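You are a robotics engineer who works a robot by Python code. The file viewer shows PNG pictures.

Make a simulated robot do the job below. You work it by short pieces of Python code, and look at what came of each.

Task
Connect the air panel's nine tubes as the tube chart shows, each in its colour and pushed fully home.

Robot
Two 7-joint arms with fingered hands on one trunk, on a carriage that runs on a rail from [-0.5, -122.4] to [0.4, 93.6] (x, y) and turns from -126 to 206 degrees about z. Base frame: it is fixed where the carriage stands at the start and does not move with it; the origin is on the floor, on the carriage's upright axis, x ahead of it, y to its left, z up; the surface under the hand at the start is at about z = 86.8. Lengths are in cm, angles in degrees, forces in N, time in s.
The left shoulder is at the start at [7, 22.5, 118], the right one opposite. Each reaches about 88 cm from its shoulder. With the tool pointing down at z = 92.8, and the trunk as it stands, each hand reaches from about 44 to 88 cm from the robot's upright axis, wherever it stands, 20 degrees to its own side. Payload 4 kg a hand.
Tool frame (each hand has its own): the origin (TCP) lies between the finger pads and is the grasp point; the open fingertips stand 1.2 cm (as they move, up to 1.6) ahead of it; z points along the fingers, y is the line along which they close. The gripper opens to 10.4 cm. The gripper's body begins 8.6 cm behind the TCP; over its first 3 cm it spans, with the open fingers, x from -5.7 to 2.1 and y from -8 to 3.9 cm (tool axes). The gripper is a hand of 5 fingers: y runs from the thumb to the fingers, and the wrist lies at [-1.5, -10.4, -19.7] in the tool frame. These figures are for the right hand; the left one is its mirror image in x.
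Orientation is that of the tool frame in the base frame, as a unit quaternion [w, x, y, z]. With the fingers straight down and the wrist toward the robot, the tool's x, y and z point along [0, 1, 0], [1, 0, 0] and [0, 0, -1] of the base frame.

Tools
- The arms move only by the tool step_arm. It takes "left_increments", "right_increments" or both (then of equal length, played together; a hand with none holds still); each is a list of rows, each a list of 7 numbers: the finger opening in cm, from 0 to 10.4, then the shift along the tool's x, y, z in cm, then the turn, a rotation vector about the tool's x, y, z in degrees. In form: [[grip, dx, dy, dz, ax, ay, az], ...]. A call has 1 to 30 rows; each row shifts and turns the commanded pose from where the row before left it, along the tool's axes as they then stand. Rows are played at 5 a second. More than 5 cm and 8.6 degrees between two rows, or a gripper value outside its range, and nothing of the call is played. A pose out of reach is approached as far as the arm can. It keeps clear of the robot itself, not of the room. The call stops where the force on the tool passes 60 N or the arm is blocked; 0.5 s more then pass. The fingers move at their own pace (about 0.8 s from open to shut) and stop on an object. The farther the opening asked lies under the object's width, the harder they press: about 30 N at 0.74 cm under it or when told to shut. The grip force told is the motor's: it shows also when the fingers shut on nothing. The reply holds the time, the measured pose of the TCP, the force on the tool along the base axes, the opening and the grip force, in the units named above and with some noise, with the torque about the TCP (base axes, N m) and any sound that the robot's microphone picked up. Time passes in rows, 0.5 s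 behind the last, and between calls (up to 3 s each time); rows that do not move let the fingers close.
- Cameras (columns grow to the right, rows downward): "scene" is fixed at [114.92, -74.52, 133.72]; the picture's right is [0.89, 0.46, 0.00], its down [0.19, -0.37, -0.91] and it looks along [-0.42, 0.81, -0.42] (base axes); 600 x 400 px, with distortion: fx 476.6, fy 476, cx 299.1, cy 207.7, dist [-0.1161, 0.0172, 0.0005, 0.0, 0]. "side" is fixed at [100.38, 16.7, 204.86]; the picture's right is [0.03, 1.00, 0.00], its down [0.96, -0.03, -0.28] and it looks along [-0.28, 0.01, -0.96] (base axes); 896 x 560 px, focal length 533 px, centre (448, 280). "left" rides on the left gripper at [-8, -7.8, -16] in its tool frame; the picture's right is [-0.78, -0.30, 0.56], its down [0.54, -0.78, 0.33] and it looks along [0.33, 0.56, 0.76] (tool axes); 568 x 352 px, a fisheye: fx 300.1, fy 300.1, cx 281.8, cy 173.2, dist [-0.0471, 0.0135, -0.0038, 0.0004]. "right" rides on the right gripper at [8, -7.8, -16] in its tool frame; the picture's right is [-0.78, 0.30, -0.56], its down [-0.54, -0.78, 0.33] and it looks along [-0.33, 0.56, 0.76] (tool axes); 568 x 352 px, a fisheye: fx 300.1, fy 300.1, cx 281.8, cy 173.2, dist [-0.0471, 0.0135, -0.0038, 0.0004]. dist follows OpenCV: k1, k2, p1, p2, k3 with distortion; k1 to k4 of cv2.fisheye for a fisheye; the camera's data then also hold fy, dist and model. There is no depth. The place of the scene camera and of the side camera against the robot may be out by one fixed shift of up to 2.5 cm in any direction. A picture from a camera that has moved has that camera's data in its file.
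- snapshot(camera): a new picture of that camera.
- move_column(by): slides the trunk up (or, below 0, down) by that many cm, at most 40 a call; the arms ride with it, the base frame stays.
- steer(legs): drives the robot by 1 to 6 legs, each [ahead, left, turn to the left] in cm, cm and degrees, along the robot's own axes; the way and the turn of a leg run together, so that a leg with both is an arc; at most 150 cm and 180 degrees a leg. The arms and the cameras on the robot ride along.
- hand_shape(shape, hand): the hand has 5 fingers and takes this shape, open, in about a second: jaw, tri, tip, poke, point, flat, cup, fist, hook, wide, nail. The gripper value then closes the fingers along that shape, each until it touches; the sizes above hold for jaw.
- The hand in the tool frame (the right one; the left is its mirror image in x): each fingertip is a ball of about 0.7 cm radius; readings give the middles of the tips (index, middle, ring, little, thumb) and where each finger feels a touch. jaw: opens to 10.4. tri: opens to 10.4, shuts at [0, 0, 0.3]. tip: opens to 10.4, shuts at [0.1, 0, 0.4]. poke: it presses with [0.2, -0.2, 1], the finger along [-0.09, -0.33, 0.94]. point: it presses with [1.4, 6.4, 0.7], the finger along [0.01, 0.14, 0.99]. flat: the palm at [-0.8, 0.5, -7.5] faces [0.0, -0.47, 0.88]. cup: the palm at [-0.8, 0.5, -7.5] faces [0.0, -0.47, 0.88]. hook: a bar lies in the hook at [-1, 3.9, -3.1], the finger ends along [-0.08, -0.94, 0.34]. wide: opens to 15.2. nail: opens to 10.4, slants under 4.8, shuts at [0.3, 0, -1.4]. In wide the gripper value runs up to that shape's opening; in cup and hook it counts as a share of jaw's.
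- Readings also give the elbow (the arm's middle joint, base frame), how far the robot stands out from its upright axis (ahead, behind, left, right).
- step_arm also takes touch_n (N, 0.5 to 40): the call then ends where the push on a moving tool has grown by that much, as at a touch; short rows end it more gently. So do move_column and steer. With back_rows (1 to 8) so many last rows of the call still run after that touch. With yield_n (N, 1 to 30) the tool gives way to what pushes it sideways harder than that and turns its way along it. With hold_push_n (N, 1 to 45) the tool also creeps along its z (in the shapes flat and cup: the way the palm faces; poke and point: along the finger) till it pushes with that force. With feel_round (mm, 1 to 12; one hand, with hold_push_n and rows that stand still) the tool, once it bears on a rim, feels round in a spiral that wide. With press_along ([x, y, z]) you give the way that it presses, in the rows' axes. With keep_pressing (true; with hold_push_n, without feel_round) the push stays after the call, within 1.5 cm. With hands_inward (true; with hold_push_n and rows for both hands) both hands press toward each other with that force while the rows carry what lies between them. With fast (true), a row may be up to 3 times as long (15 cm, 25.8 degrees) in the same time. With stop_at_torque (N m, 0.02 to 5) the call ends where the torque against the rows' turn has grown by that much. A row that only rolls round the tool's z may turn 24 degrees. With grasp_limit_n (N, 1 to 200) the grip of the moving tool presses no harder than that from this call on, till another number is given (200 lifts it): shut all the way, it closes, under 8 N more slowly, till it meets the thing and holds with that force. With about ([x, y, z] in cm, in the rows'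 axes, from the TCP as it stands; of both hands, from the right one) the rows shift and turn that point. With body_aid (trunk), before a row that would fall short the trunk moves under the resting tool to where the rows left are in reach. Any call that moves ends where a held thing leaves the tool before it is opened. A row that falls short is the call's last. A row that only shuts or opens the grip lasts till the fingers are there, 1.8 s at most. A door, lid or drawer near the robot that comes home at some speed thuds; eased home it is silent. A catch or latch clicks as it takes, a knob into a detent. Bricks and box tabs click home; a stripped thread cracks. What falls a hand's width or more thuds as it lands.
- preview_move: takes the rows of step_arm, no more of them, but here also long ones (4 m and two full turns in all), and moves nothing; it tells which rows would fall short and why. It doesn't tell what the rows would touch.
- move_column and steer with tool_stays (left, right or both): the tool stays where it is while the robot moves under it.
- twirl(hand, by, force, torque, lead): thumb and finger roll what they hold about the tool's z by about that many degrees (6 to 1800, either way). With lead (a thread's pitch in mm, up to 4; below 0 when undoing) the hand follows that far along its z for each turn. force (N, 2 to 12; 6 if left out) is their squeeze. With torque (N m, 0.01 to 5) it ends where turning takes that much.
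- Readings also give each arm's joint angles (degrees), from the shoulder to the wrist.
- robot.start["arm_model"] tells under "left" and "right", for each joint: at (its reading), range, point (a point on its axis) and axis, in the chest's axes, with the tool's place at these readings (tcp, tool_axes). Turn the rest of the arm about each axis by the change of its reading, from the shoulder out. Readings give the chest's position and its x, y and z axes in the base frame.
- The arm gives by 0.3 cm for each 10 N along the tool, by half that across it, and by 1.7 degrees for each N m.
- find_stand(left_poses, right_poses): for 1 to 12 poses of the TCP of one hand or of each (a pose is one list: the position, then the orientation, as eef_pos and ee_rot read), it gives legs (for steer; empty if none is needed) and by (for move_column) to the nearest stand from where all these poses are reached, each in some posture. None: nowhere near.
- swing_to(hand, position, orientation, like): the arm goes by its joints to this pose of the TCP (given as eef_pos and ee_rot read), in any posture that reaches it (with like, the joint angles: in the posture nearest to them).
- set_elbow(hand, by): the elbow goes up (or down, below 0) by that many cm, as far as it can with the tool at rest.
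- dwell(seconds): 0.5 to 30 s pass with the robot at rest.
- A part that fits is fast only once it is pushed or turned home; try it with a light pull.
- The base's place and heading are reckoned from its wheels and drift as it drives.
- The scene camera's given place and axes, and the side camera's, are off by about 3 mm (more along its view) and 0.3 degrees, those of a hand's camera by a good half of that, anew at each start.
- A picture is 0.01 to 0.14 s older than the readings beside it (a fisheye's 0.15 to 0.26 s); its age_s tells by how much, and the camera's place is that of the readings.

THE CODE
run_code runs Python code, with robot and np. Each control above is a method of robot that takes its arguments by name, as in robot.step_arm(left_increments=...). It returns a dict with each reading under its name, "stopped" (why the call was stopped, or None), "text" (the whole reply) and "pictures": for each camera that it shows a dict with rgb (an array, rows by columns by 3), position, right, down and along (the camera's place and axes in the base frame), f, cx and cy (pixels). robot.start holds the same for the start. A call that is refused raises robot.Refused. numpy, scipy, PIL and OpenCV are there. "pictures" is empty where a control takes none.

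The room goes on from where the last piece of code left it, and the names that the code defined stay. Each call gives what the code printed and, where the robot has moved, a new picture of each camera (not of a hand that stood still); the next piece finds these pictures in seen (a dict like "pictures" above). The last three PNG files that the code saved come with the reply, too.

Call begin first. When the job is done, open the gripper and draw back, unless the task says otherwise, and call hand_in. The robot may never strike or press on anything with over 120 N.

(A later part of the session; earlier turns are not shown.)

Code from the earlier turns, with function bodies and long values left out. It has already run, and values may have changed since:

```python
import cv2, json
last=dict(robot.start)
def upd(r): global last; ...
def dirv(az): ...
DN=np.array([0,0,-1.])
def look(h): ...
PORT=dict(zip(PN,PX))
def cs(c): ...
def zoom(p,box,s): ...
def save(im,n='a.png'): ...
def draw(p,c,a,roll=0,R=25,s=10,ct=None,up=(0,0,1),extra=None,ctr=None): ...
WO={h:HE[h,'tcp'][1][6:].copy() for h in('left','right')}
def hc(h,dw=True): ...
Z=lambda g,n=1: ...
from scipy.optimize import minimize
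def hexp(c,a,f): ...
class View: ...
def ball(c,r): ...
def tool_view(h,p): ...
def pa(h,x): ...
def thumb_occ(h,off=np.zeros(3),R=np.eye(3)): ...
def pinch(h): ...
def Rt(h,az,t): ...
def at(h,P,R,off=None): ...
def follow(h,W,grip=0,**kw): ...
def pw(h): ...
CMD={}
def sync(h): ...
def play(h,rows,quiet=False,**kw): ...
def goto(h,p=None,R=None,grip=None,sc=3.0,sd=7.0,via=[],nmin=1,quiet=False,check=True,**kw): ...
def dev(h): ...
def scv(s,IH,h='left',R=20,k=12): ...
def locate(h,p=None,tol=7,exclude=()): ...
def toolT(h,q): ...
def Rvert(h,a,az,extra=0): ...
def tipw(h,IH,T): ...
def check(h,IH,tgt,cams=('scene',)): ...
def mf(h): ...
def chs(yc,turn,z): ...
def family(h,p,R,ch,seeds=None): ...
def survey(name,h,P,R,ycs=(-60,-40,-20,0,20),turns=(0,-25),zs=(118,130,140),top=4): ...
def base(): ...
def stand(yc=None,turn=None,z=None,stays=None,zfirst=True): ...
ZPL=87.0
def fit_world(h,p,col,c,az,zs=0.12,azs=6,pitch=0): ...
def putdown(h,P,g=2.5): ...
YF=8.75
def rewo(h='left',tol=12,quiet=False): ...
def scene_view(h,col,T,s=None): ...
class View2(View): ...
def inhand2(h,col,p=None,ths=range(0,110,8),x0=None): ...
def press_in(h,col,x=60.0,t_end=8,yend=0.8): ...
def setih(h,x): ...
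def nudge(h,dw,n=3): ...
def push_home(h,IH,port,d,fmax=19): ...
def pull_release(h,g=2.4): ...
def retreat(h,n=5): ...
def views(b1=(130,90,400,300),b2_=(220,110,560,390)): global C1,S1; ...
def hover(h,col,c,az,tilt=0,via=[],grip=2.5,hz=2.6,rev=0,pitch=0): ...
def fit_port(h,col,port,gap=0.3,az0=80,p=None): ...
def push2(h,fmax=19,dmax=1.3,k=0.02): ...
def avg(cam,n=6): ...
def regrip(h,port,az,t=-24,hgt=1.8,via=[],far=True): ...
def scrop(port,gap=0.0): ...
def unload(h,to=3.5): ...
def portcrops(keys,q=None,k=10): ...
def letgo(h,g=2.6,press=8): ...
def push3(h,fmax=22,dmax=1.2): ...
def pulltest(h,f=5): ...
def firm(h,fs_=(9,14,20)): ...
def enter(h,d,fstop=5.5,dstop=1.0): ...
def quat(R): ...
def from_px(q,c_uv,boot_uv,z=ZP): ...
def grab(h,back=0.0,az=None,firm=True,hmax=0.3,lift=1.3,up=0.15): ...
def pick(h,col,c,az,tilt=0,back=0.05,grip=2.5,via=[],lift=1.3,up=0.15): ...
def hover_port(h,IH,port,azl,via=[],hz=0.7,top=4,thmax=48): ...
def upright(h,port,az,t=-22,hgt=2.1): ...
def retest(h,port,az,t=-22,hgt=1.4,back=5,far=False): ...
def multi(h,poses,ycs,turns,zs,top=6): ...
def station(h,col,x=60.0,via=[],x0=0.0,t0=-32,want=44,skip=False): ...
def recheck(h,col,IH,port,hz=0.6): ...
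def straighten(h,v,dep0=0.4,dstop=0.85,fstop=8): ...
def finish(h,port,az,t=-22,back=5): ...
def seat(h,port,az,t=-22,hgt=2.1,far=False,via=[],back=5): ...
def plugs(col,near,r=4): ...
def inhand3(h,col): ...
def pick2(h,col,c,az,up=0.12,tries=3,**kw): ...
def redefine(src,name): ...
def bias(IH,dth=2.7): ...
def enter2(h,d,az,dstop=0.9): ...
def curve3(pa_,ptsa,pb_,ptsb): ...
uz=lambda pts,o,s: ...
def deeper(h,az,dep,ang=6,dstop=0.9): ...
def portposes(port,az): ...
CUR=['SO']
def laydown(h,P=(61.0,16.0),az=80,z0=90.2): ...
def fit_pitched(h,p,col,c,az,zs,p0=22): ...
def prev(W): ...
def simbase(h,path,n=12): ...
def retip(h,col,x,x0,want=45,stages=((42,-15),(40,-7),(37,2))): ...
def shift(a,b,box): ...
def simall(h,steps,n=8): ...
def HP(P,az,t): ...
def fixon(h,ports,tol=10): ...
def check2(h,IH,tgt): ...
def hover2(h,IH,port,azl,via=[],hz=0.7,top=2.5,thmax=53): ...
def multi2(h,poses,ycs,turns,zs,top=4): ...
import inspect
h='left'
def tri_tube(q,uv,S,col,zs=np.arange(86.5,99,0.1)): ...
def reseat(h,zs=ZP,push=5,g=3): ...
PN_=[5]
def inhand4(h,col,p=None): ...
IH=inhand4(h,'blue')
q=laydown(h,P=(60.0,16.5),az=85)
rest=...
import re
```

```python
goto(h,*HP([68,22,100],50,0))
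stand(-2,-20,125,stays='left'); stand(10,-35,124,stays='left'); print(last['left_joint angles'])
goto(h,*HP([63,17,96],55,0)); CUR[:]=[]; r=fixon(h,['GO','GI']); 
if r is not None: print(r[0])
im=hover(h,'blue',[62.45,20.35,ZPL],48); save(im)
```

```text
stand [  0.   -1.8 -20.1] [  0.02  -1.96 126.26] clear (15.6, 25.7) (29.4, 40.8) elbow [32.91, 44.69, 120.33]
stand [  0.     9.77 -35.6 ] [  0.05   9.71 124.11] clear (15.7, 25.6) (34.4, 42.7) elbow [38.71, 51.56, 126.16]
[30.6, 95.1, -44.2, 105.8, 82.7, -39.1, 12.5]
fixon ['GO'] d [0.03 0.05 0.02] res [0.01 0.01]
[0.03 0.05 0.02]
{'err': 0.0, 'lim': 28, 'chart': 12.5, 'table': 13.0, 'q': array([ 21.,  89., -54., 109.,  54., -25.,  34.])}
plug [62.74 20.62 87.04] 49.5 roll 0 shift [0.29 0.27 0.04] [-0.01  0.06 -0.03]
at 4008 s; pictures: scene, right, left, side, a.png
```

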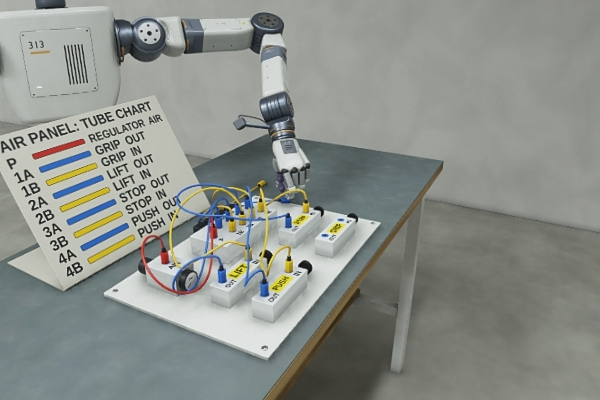

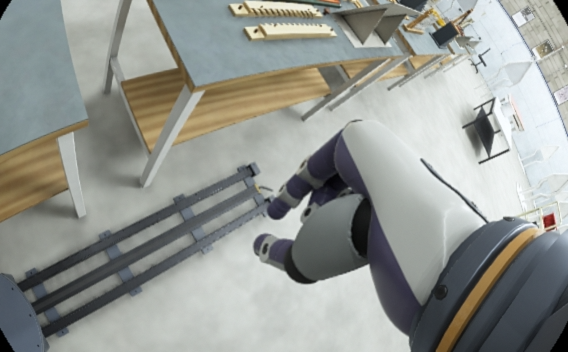

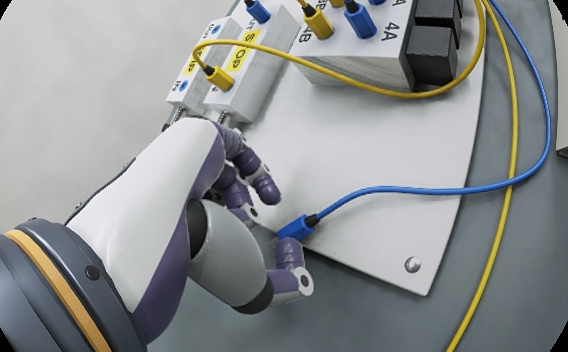

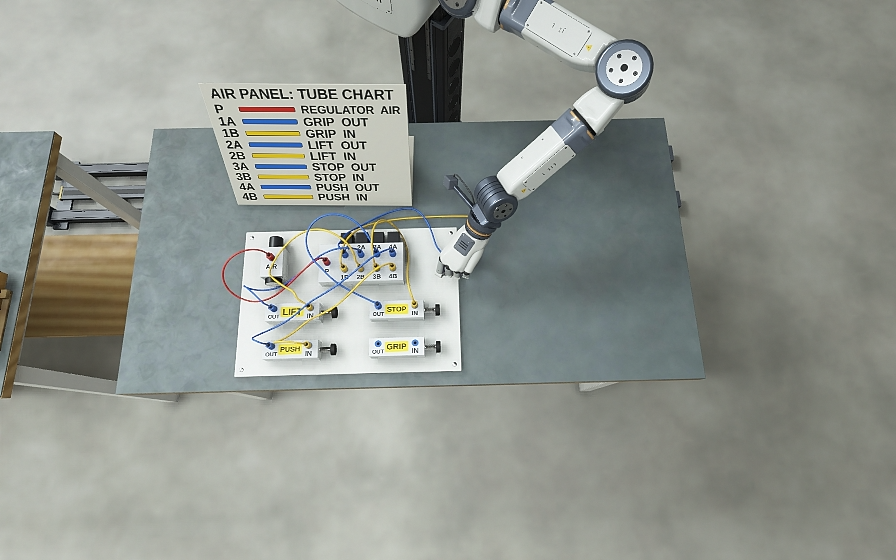

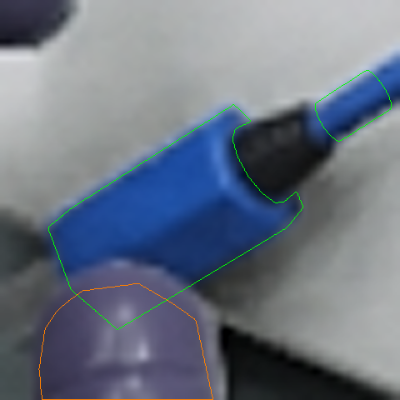

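```python
upd(robot.set_elbow(hand='left',by=-4)); sync(h); print(last['left_joint angles'])
print(simall(h,rest,n=5))
PN_[0]=3
im0=hover(h,'blue',[62.74,20.62,ZPL],49.5)
im=grab(h,back=0.04,up=0.06); I=inhand2(h,'blue',ths=range(70,120,6)); print(I['x'],last[h+'_grip_width'],last.get(h+'_touch'),last['left_fingertips'])
save(np.hstack([cv2.resize(im0,(440,440)),im,cv2.resize(I['img'],(440,440))]))
```

```text
[59.4, 92.3, -87.9, 111.8, 60.6, -28.8, 29.5]
['e0.00 l33 c12.6 t12.9 q[ 58  90 -90 109  60 -24  27]', 'e0.00 l20 c12.5 t13.2 q[ 60  91 -94 124  15 -34 124]', 'e0.00 l20 c9.1 t11.7 q[ 59  83 -94 122  11 -39 128]', 'e0.00 l21 c6.8 t13.1 q[ 70  67 -95 120  34 -82  98]', 'e0.00 l17 c7.7 t16.6 q[ 68  90 -91 127  33 -46 106]', 'e0.00 l18 c15.2 t21.1 q[ 77  93 -79 118  86 -39  54]', 'e0.00 l32 c15.1 t26.4 q[ 75  77 -79  86 119 -42  13]', 'e0.00 l29 c12.7 t16.4 q[ 67  55 -74  43 135 -51 -17]', 'e0.00 l26 c11.5 t11.0 q[ 62  49 -72  39 138 -48 -21]', 'e0.00 l30 c11.8 t11.9 q[ 73  53 -89  55 115 -35  -1]']
{'err': 0.0, 'lim': 30, 'chart': 12.7, 'table': 13.0, 'q': array([ 58.,  90., -90., 110.,  54., -26.,  36.])}
plug [62.68 20.53 87.01] 49.0 roll 0 shift [-0.06 -0.09  0.01] [ 0.12 -0.01  0.02]
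pressed [62.41 20.45 87.18] [[-0.59, 1.64, -0.7], None, None, None, None]
shut up 0.01 0.95 [[-0.4, 0.8, -1.04], None, None, None, [-0.28, -0.75, -1.62]]
 w [0.7, 0.61, 0.6] [[-0.4, 0.47, -1.37], None, None, None, [-0.3, -0.79, -1.45]]
[ -0.05  -0.14   0.19 100.62  -2.2   -2.85] 0.6 [[-0.27, 0.48, -1.37], None, None, None, [-0.38, -0.75, -1.53]] [[-0.4, 0.95, -1.41], [0.71, -0.15, -5.89], [2.57, -0.53, -6.55], [3.7, -0.49, -7.12], [-0.29, -1.4, -1.56]]
at 4029 s; pictures: scene, left, side, a.png
```

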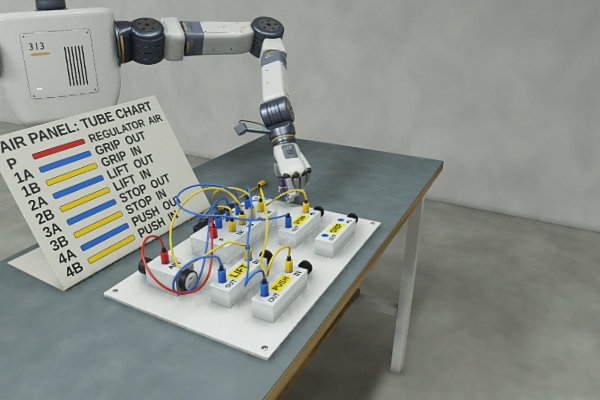

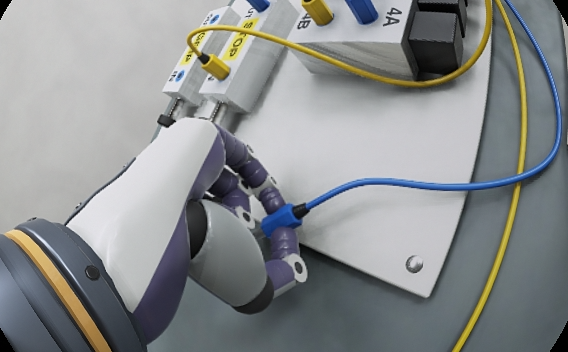

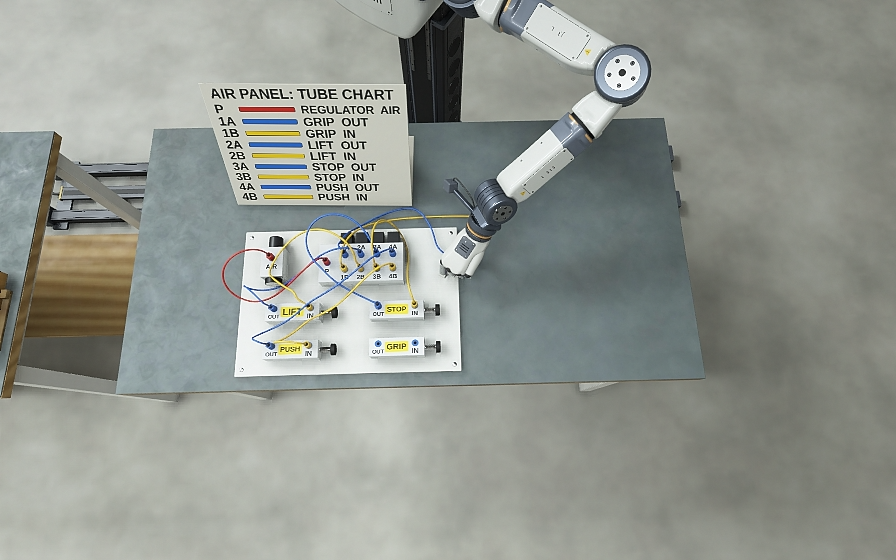

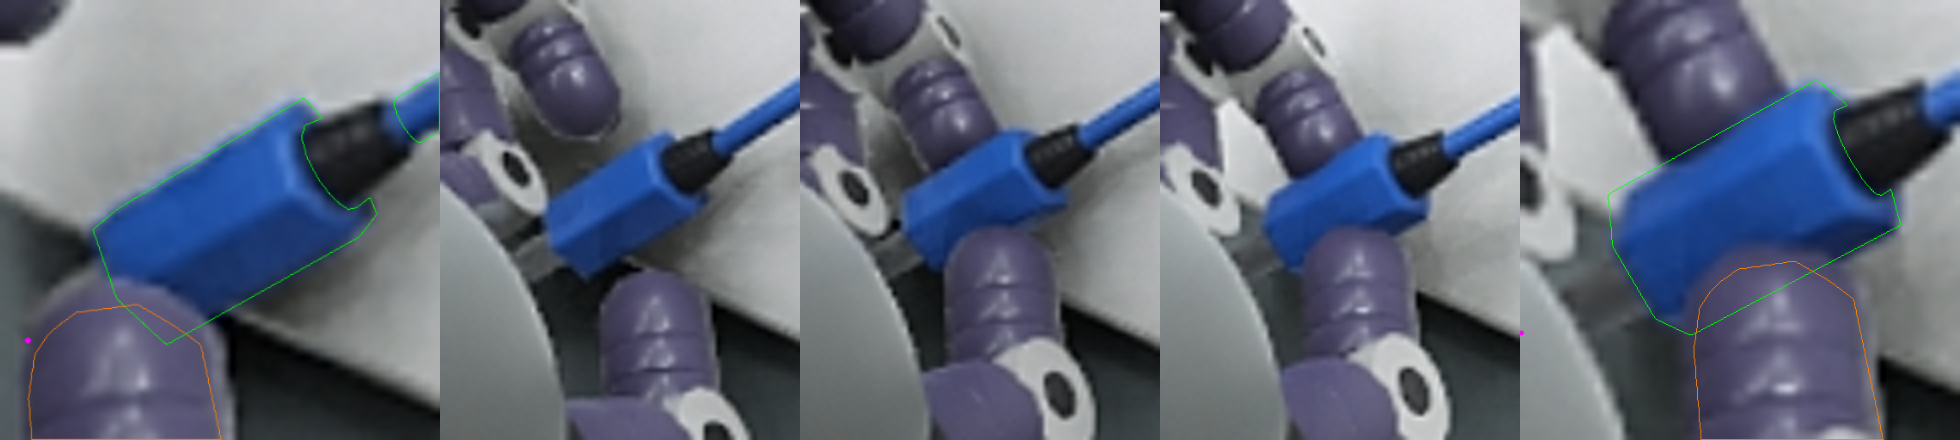

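```python
GF=[12,14]
src=inspect.getsource(station).replace("grasp_limit_n=15","grasp_limit_n=GF[0]").replace("grasp_limit_n=19","grasp_limit_n=GF[1]"); redefine(src,'station')
src=inspect.getsource(retip).replace("grasp_limit_n=15","grasp_limit_n=GF[0]").replace("grasp_limit_n=17","grasp_limit_n=GF[1]"); redefine(src,'retip')
play(h,Z(0,1),grasp_limit_n=14,quiet=True)
goto(h,*HP([59.4,YF+5,91.8],90,-32),via=[HP([61.5,19,90.5],62,-10)],sc=1.6,sd=6)
I=inhand2(h,'blue',ths=range(70,120,6)); print(I['x'],last[h+'_grip_width'],last.get(h+'_touch'),last['left_fingertips'][0])
t_=last.get(h+'_touch'); cz=(t_[0][2]+t_[4][2])/2
if -1.65<cz<-1.2 and last[h+'_grip_width']>0.5:
    IH=station(h,'blue',x=59.6,x0=float(I['x'][0]),want=49,low=True); print(last['left_fingertips'])
else: save(I['img'])
```

```text
[-0.09 -0.19  0.17 96.84 -2.23 -4.54] 0.62 [[-0.41, 0.55, -1.42], None, None, None, [-0.3, -0.81, -1.52]] [-0.43, 0.9, -1.48]
rewo: only 2
  arc [59.41 10.42 89.7 ] [0.0, 1.82, 1.2] 0.72 [-0.1  -0.14  0.17 80.69 -0.73 -0.98]
  t-15 [59.41 10.42 89.42] [0.23, 1.96, 1.63] 0.7 [-0.01 -0.03  0.16 62.11 -1.74  5.7 ]
  t-7 [59.42 10.24 89.31] [0.02, 1.83, 1.4] 0.71 [-0.01  0.09  0.17 53.02 -1.92 -0.53]
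  t2 [59.38 10.17 89.38] [0.15, 2.33, 0.65] 0.7 [-0.01  0.19  0.23 44.26 -1.59 -8.65]
 inhand [-0.09  0.19  0.27 51.15 -3.68  4.76] [ 1.73 -0.1   0.08] 0.55 [[-0.34, 0.51, -1.27], None, None, None, [-0.2, -0.82, -1.42]]
[[-0.41, 0.76, -1.26], [0.71, -0.15, -5.89], [2.57, -0.53, -6.55], [3.7, -0.49, -7.12], [-0.21, -1.31, -1.49]]
at 4049 s; pictures: scene, left, side, b.png
```

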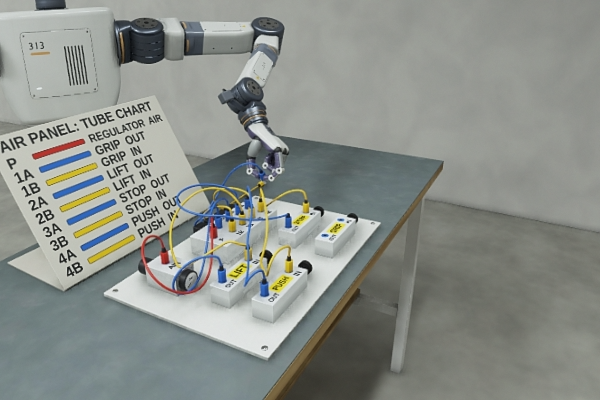

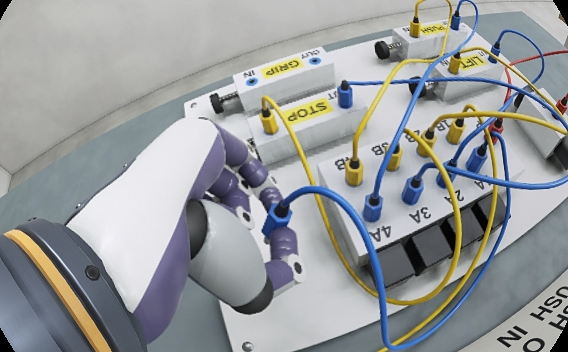

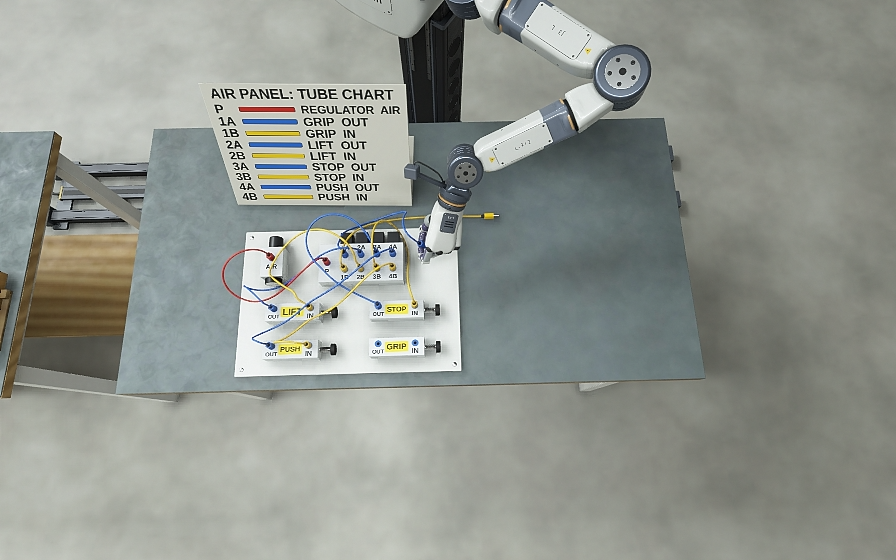

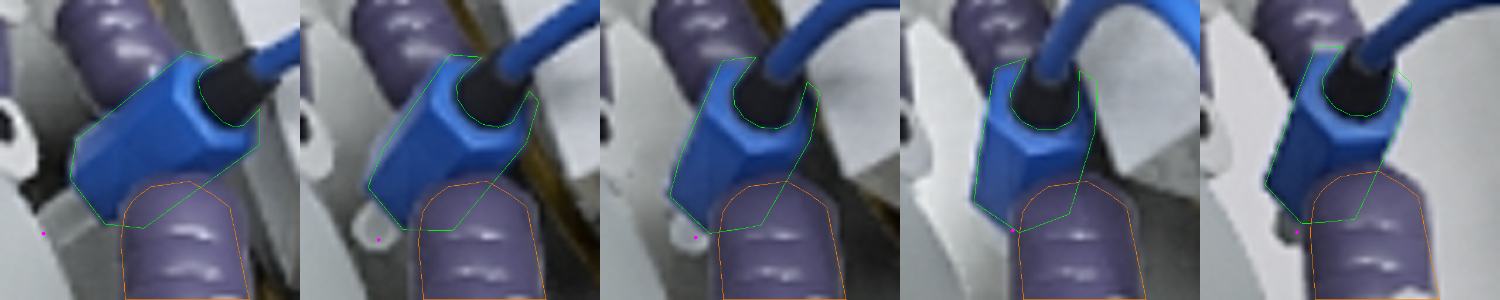

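```python
r=goto(h,*HP([60,9,108],75,-40),sc=2,sd=5); print(mf(h),last[h+'_grip_width'])
a1=zoom(cs('scene'),(140,100,380,300),3)
r=goto(h,*HP([72,7,106],60,-46),sc=1.6,sd=5); print(mf(h),last[h+'_grip_width'])
a2=zoom(cs('scene'),(140,100,380,300),3)
I=inhand2(h,'blue',ths=range(30,80,6)); print(I['x'],last.get(h+'_touch'))
save(np.hstack([a1,a2])); save(I['img'],'b.png')
```

```text
[-0.07 -0.25  0.02] 0.55
[-0.05 -0.17  0.01] 0.55
[-0.23  0.24  0.21 50.2  -2.77  3.34] [[-0.23, 0.54, -1.37], None, None, None, [-0.28, -0.82, -1.5]]
at 4055 s; pictures: scene, left, side, a.png, b.png
```

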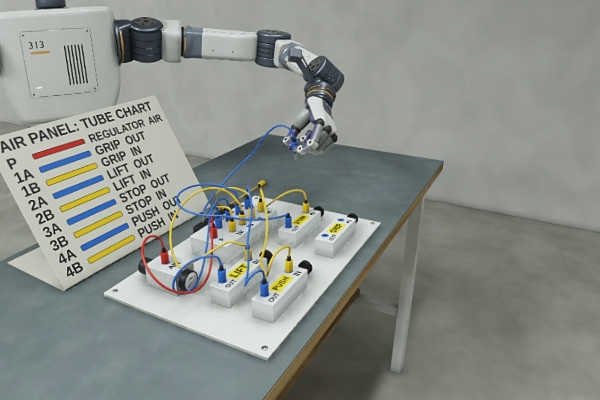

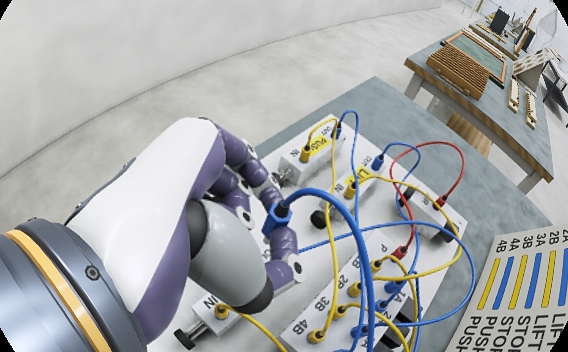

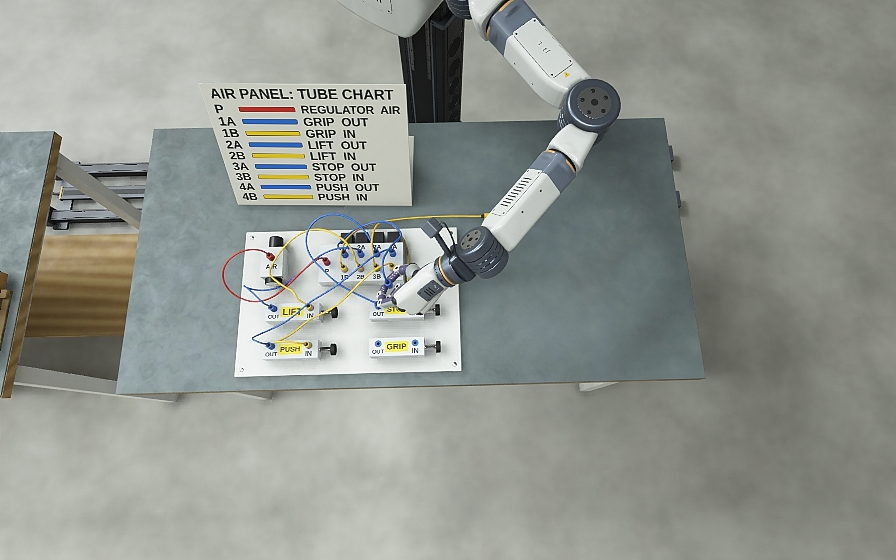

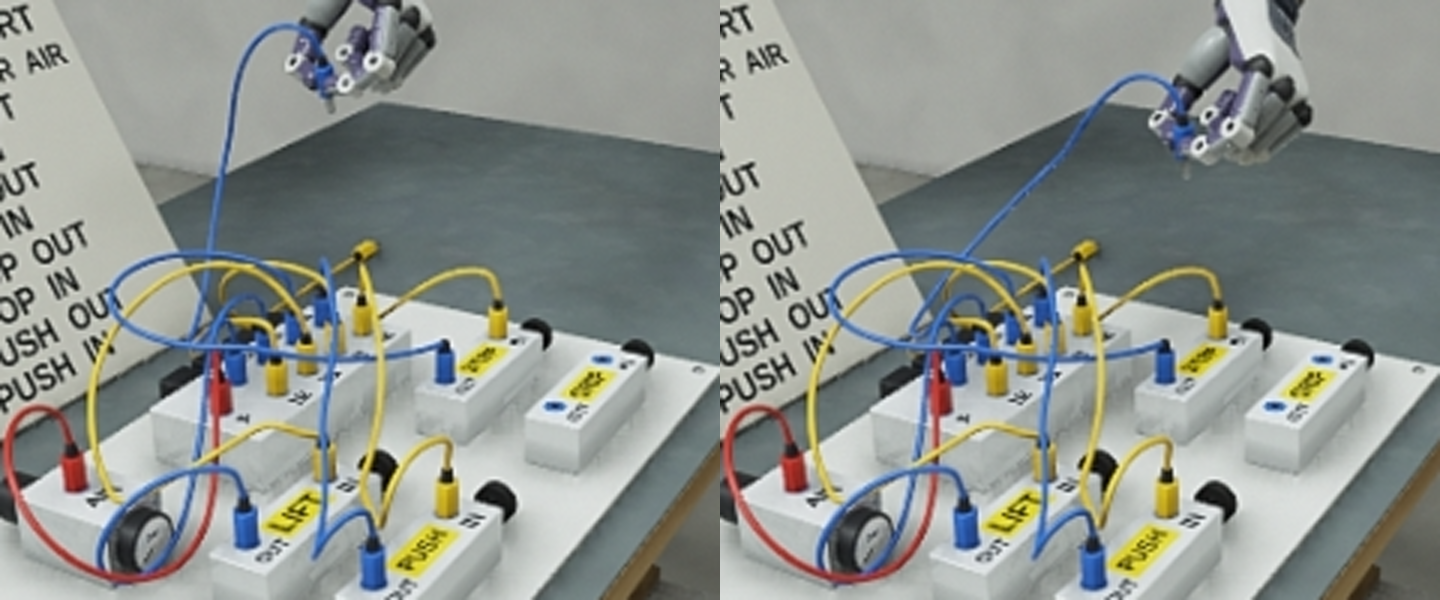

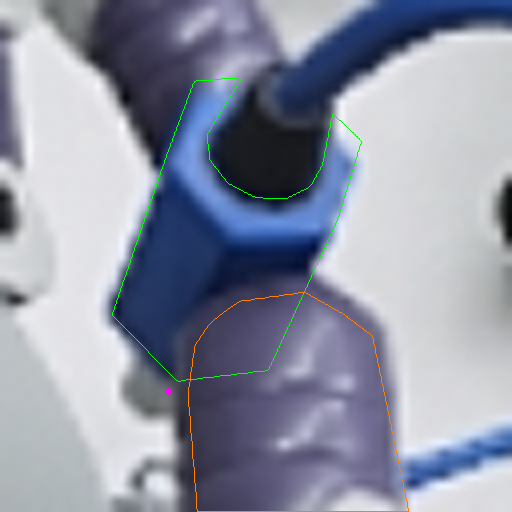

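```python
port='GO'
goto(h,*HP(PORT[port]+[0,0,6.5]+dirv(60)*4.2+dirv(150),60,-49),via=[HP([80,6.5,101],60,-48)],sc=1.3,sd=5); print(mf(h),last[h+'_grip_width'])
IH=inhand2(h,'blue',ths=range(30,80,6)); print(IH['x'],last.get(h+'_touch'))
r=fixon(h,['GO','GI'])
save(np.hstack([cv2.resize(IH['img'],(512,512)),scv(avg('scene',2),IH)]),'b.png')
if r is not None and np.linalg.norm(r[0])<0.45 and last[h+'_grip_width']>0.4:
    WO[h]=WO[h]+r[0]; IHb=bias(IH,2); print(WO[h])
    d,im=hover2(h,IHb,port,60); save(im)
```

```text
[ 0.44 -0.03 -0.32] 0.54
[-0.06  0.16  0.22 50.38 -7.28  1.3 ] [[-0.47, 0.51, -1.29], None, None, None, [-0.37, -0.8, -1.53]]
fixon: none
at 4060 s; pictures: scene, left, side, b.png
```

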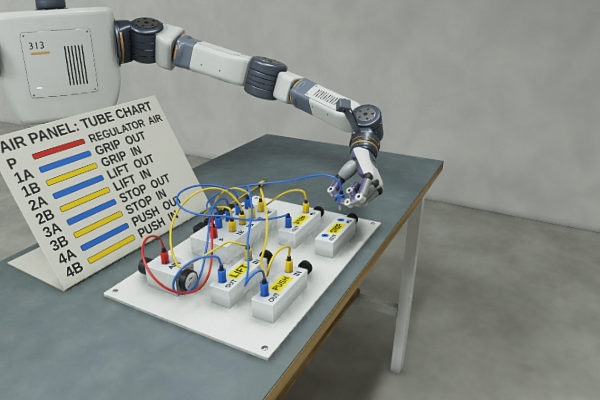

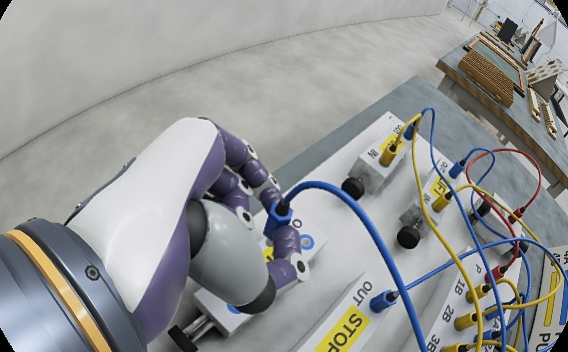

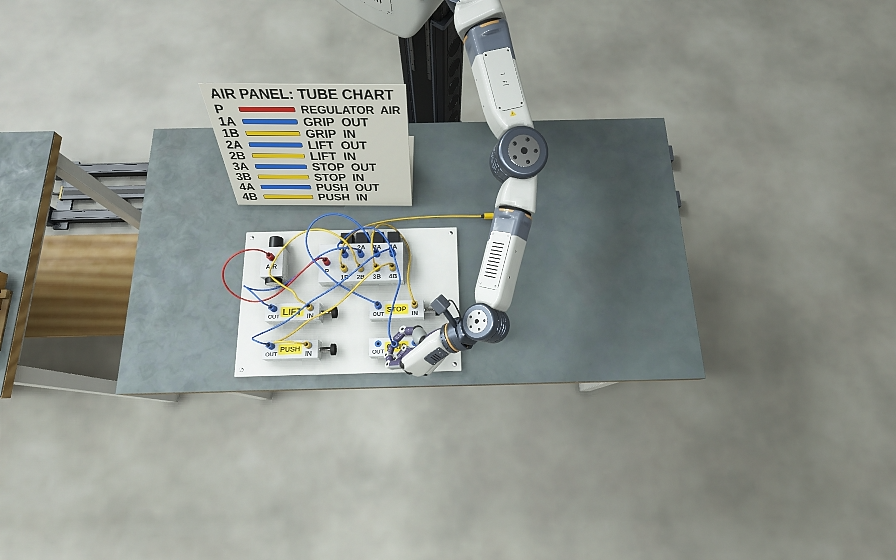

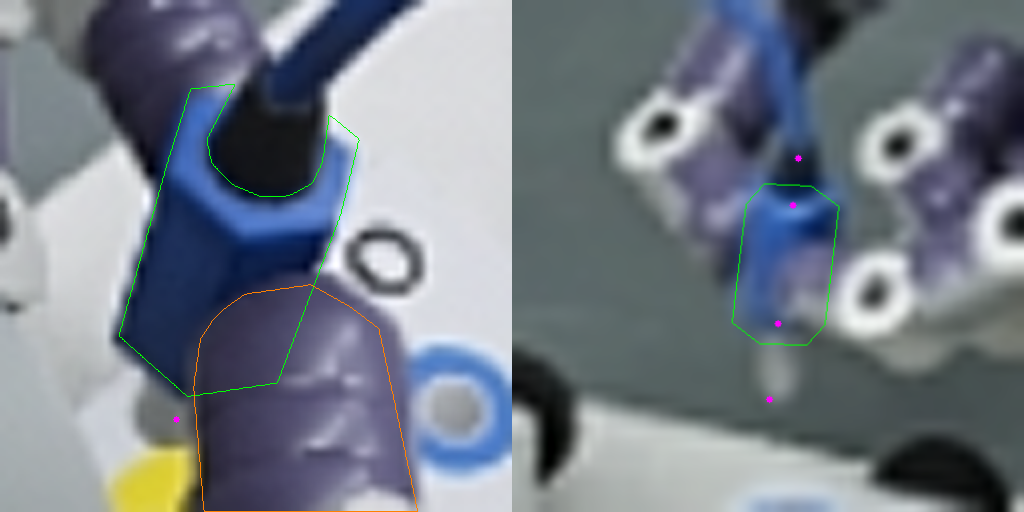

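```python
goto(h,CMD[h][0]+dirv(60)*1.1+[0,0,0.3],sc=0.8)
r=fixon(h,['GO']); IH=inhand2(h,'blue',ths=range(30,80,6)); print(IH['x'],last.get(h+'_touch'))
save(np.hstack([cv2.resize(IH['img'],(512,512)),scv(avg('scene',2),IH)]),'b.png')
if r is not None and np.linalg.norm(r[0])<0.45 and last[h+'_grip_width']>0.4:
    WO[h]=WO[h]+r[0]; x=IH['x'].copy(); x[4]=max(x[4],-4.5); x[3]+=1.5; IHb=setih(h,x); print(WO[h])
    d,im=hover2(h,IHb,port,60); save(im)
```

```text
fixon ['GO'] d [-0.1   0.03  0.01] res [-0.01  0.  ]
[-0.1   0.19  0.18 52.33 -3.71  4.22] [[-0.25, 0.55, -1.28], None, None, None, [-0.24, -0.79, -1.5]]
[-0.15  0.18 -0.38]
 tilt 53.1 {'err': 0.001, 'lim': 18, 'chart': 10.3, 'table': 7.4, 'q': array([ 58.,  42., -62.,  26., 146., -55., -33.])}
 d [-0.03  0.01  0.5 ] [1.1, 0.6, 0.3] 0.57 (10.9, 9.5)
at 4065 s; pictures: scene, left, side, b.png, a.png
```

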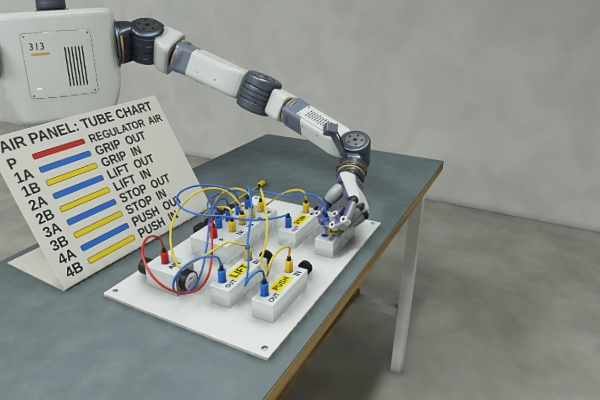

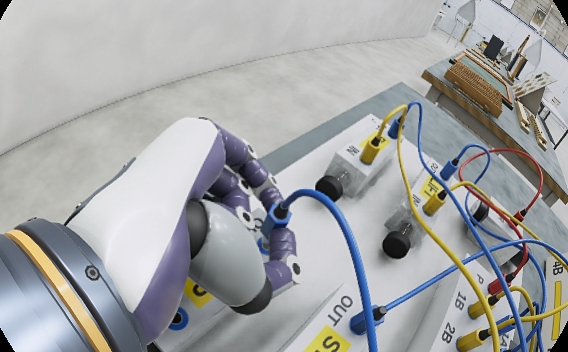

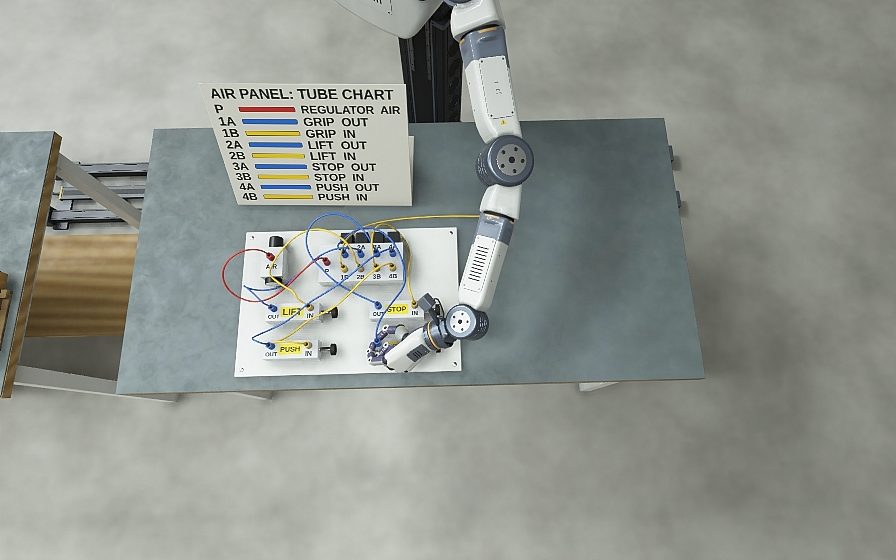

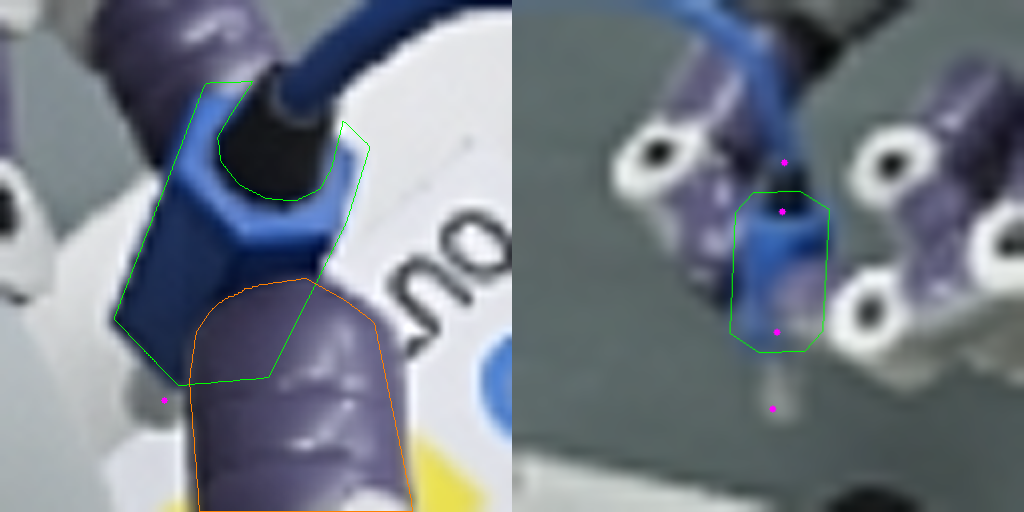

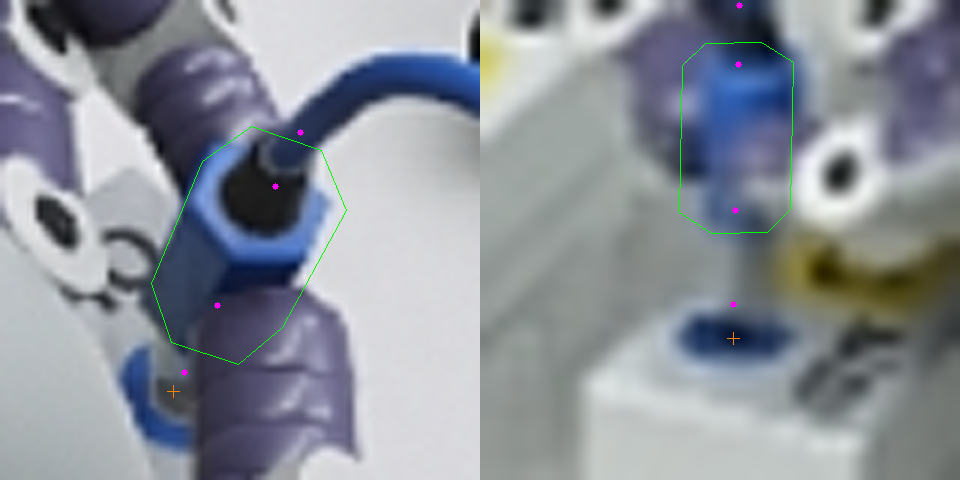

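```python
WO[h]=WO[h]+[0.14,0.05,0]; goto(h,CMD[h][0]+[-0.11,-0.06,0],sc=0.3)
d,im=check2(h,IHb,PORT[port]); print(d); save(im,'b.png')
why,dep=enter2(h,d,60)
save(np.hstack([zoom(look(h),(235,170,325,280),4),scrop(port)]))
```

```text
[0.07 0.09 0.54]
 enter -0.04:0.1/0.1 0.03:1.8/-0.3 0.25:1.6/-0.1 0.31:3.0/-0.5 0.34:3.5/-0.1 0.53:4.6/-0.4 0.55:5.1/-1.1 0.54:4.9/-2.6 0.58:7.5/-1.7 rim w 0.55 tq 0.25 moved [0.06 0.25] [0, 3, 4]
at 4076 s; pictures: scene, left, side, b.png, a.png
```

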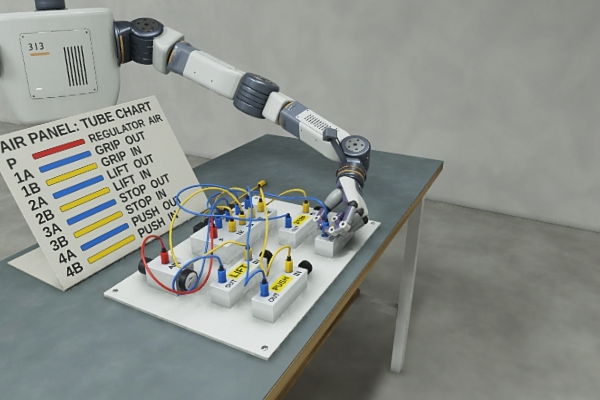

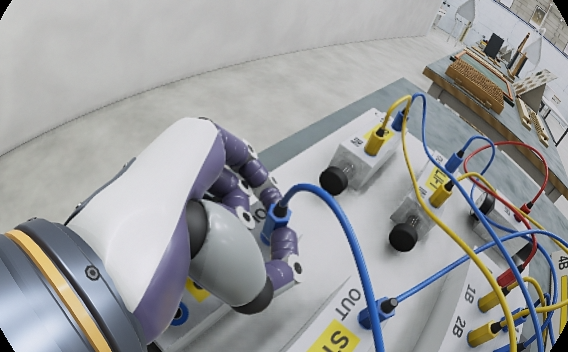

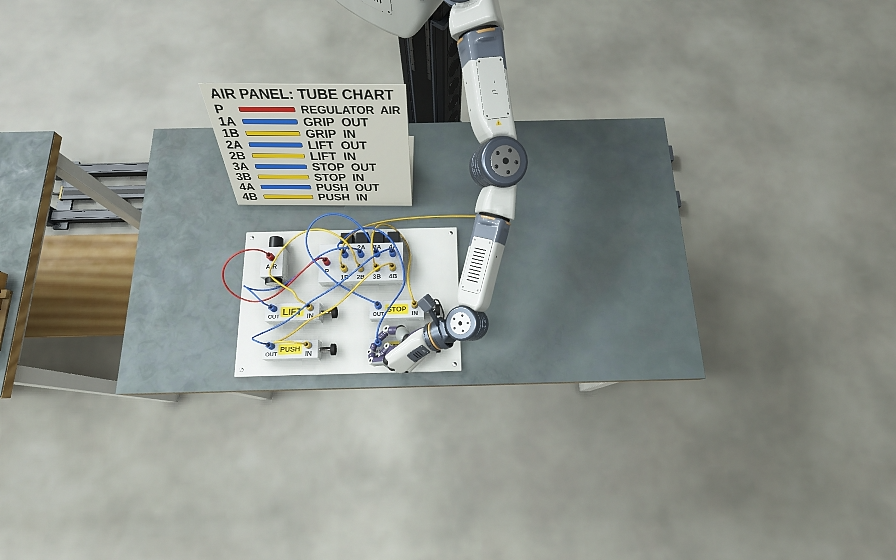

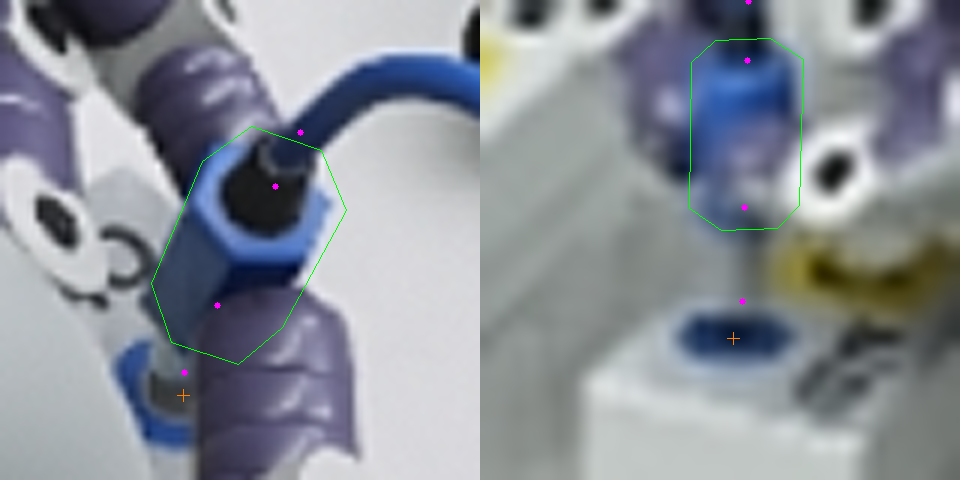

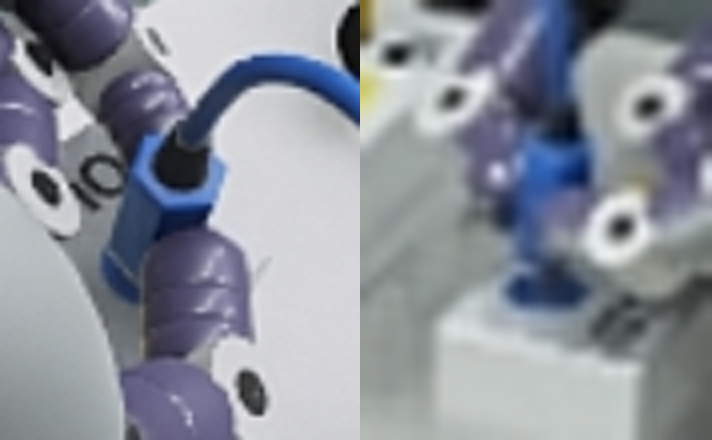

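```python
print(last.get(h+'_touch'))
dep=deeper(h,60,dep,ang=7)
save(np.hstack([zoom(look(h),(235,170,325,280),4),scrop(port)])); print(last.get(h+'_touch'),last[h+'_mean force'])
```

```text
[[-0.28, 0.56, -1.15], None, None, [3.75, -0.31, -4.75], [-0.23, -0.78, -1.43]]
 deeper ['0.69:[-1.4 -3.4  3.2]', '0.74:[-1.6 -2.4  5.2]', '0.77:[-1.6 -1.7  6.2]', '0.86:[-0.7 -2.8  6.9]', '0.84:[-1.2 -2.3  8.2]'] 0.61 [0, 4] tilt 46.115544462039324
[[-0.28, 0.47, -1.2], None, None, None, [-0.17, -0.78, -1.37]] [-0.73, -2.11, 8.04]
at 4083 s; pictures: scene, left, side, a.png
```

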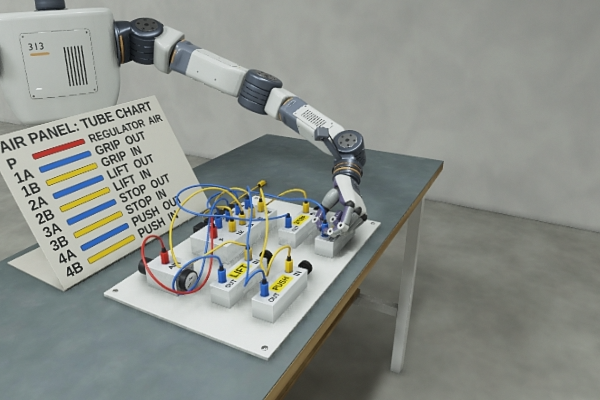

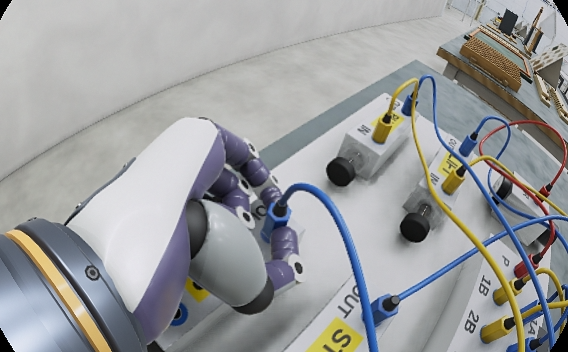

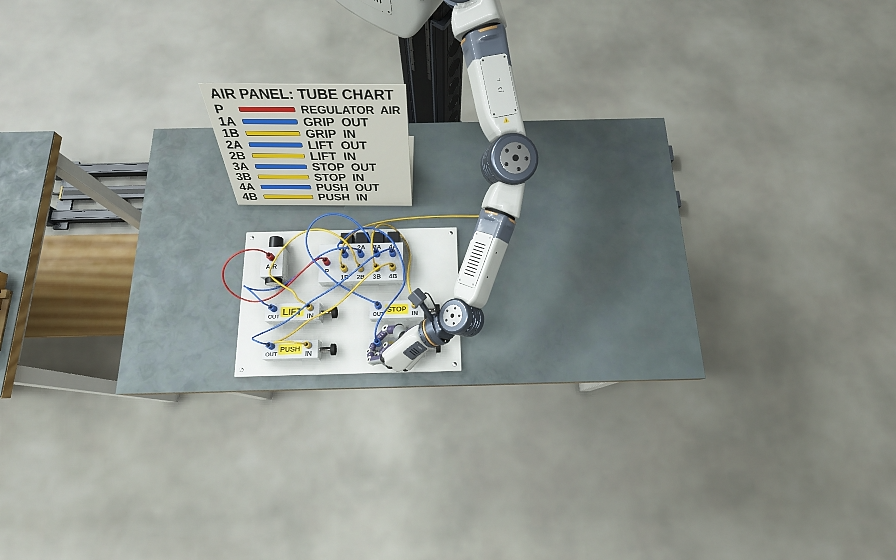

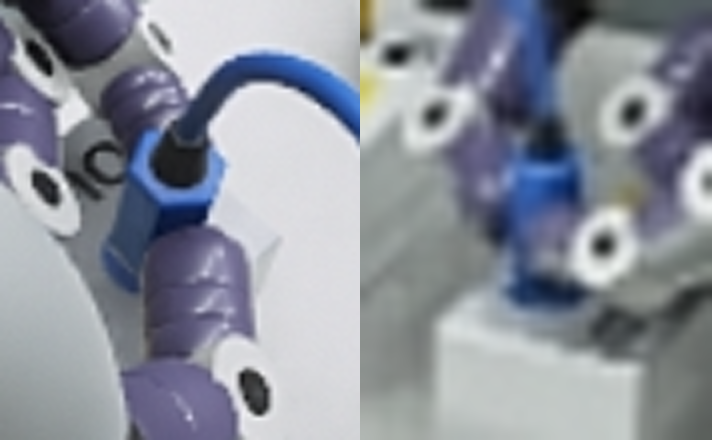

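```python
FIXP=[]
ims=upright(h,'GO',60,t=-24,hgt=2.0)
save(np.hstack(ims+[scrop('GO')])); print(WO[h])
q=hc(h); save(draw(q,PORT['GO']+[0,0,1.1+0.5],DN,R=40,s=7,extra=[PORT['GO']]),'b.png')
```

```text
upright [ 0.22 -0.33  0.24] None
[-0.01  0.23 -0.38]
at 4091 s; pictures: scene, left, side, a.png, b.png
```

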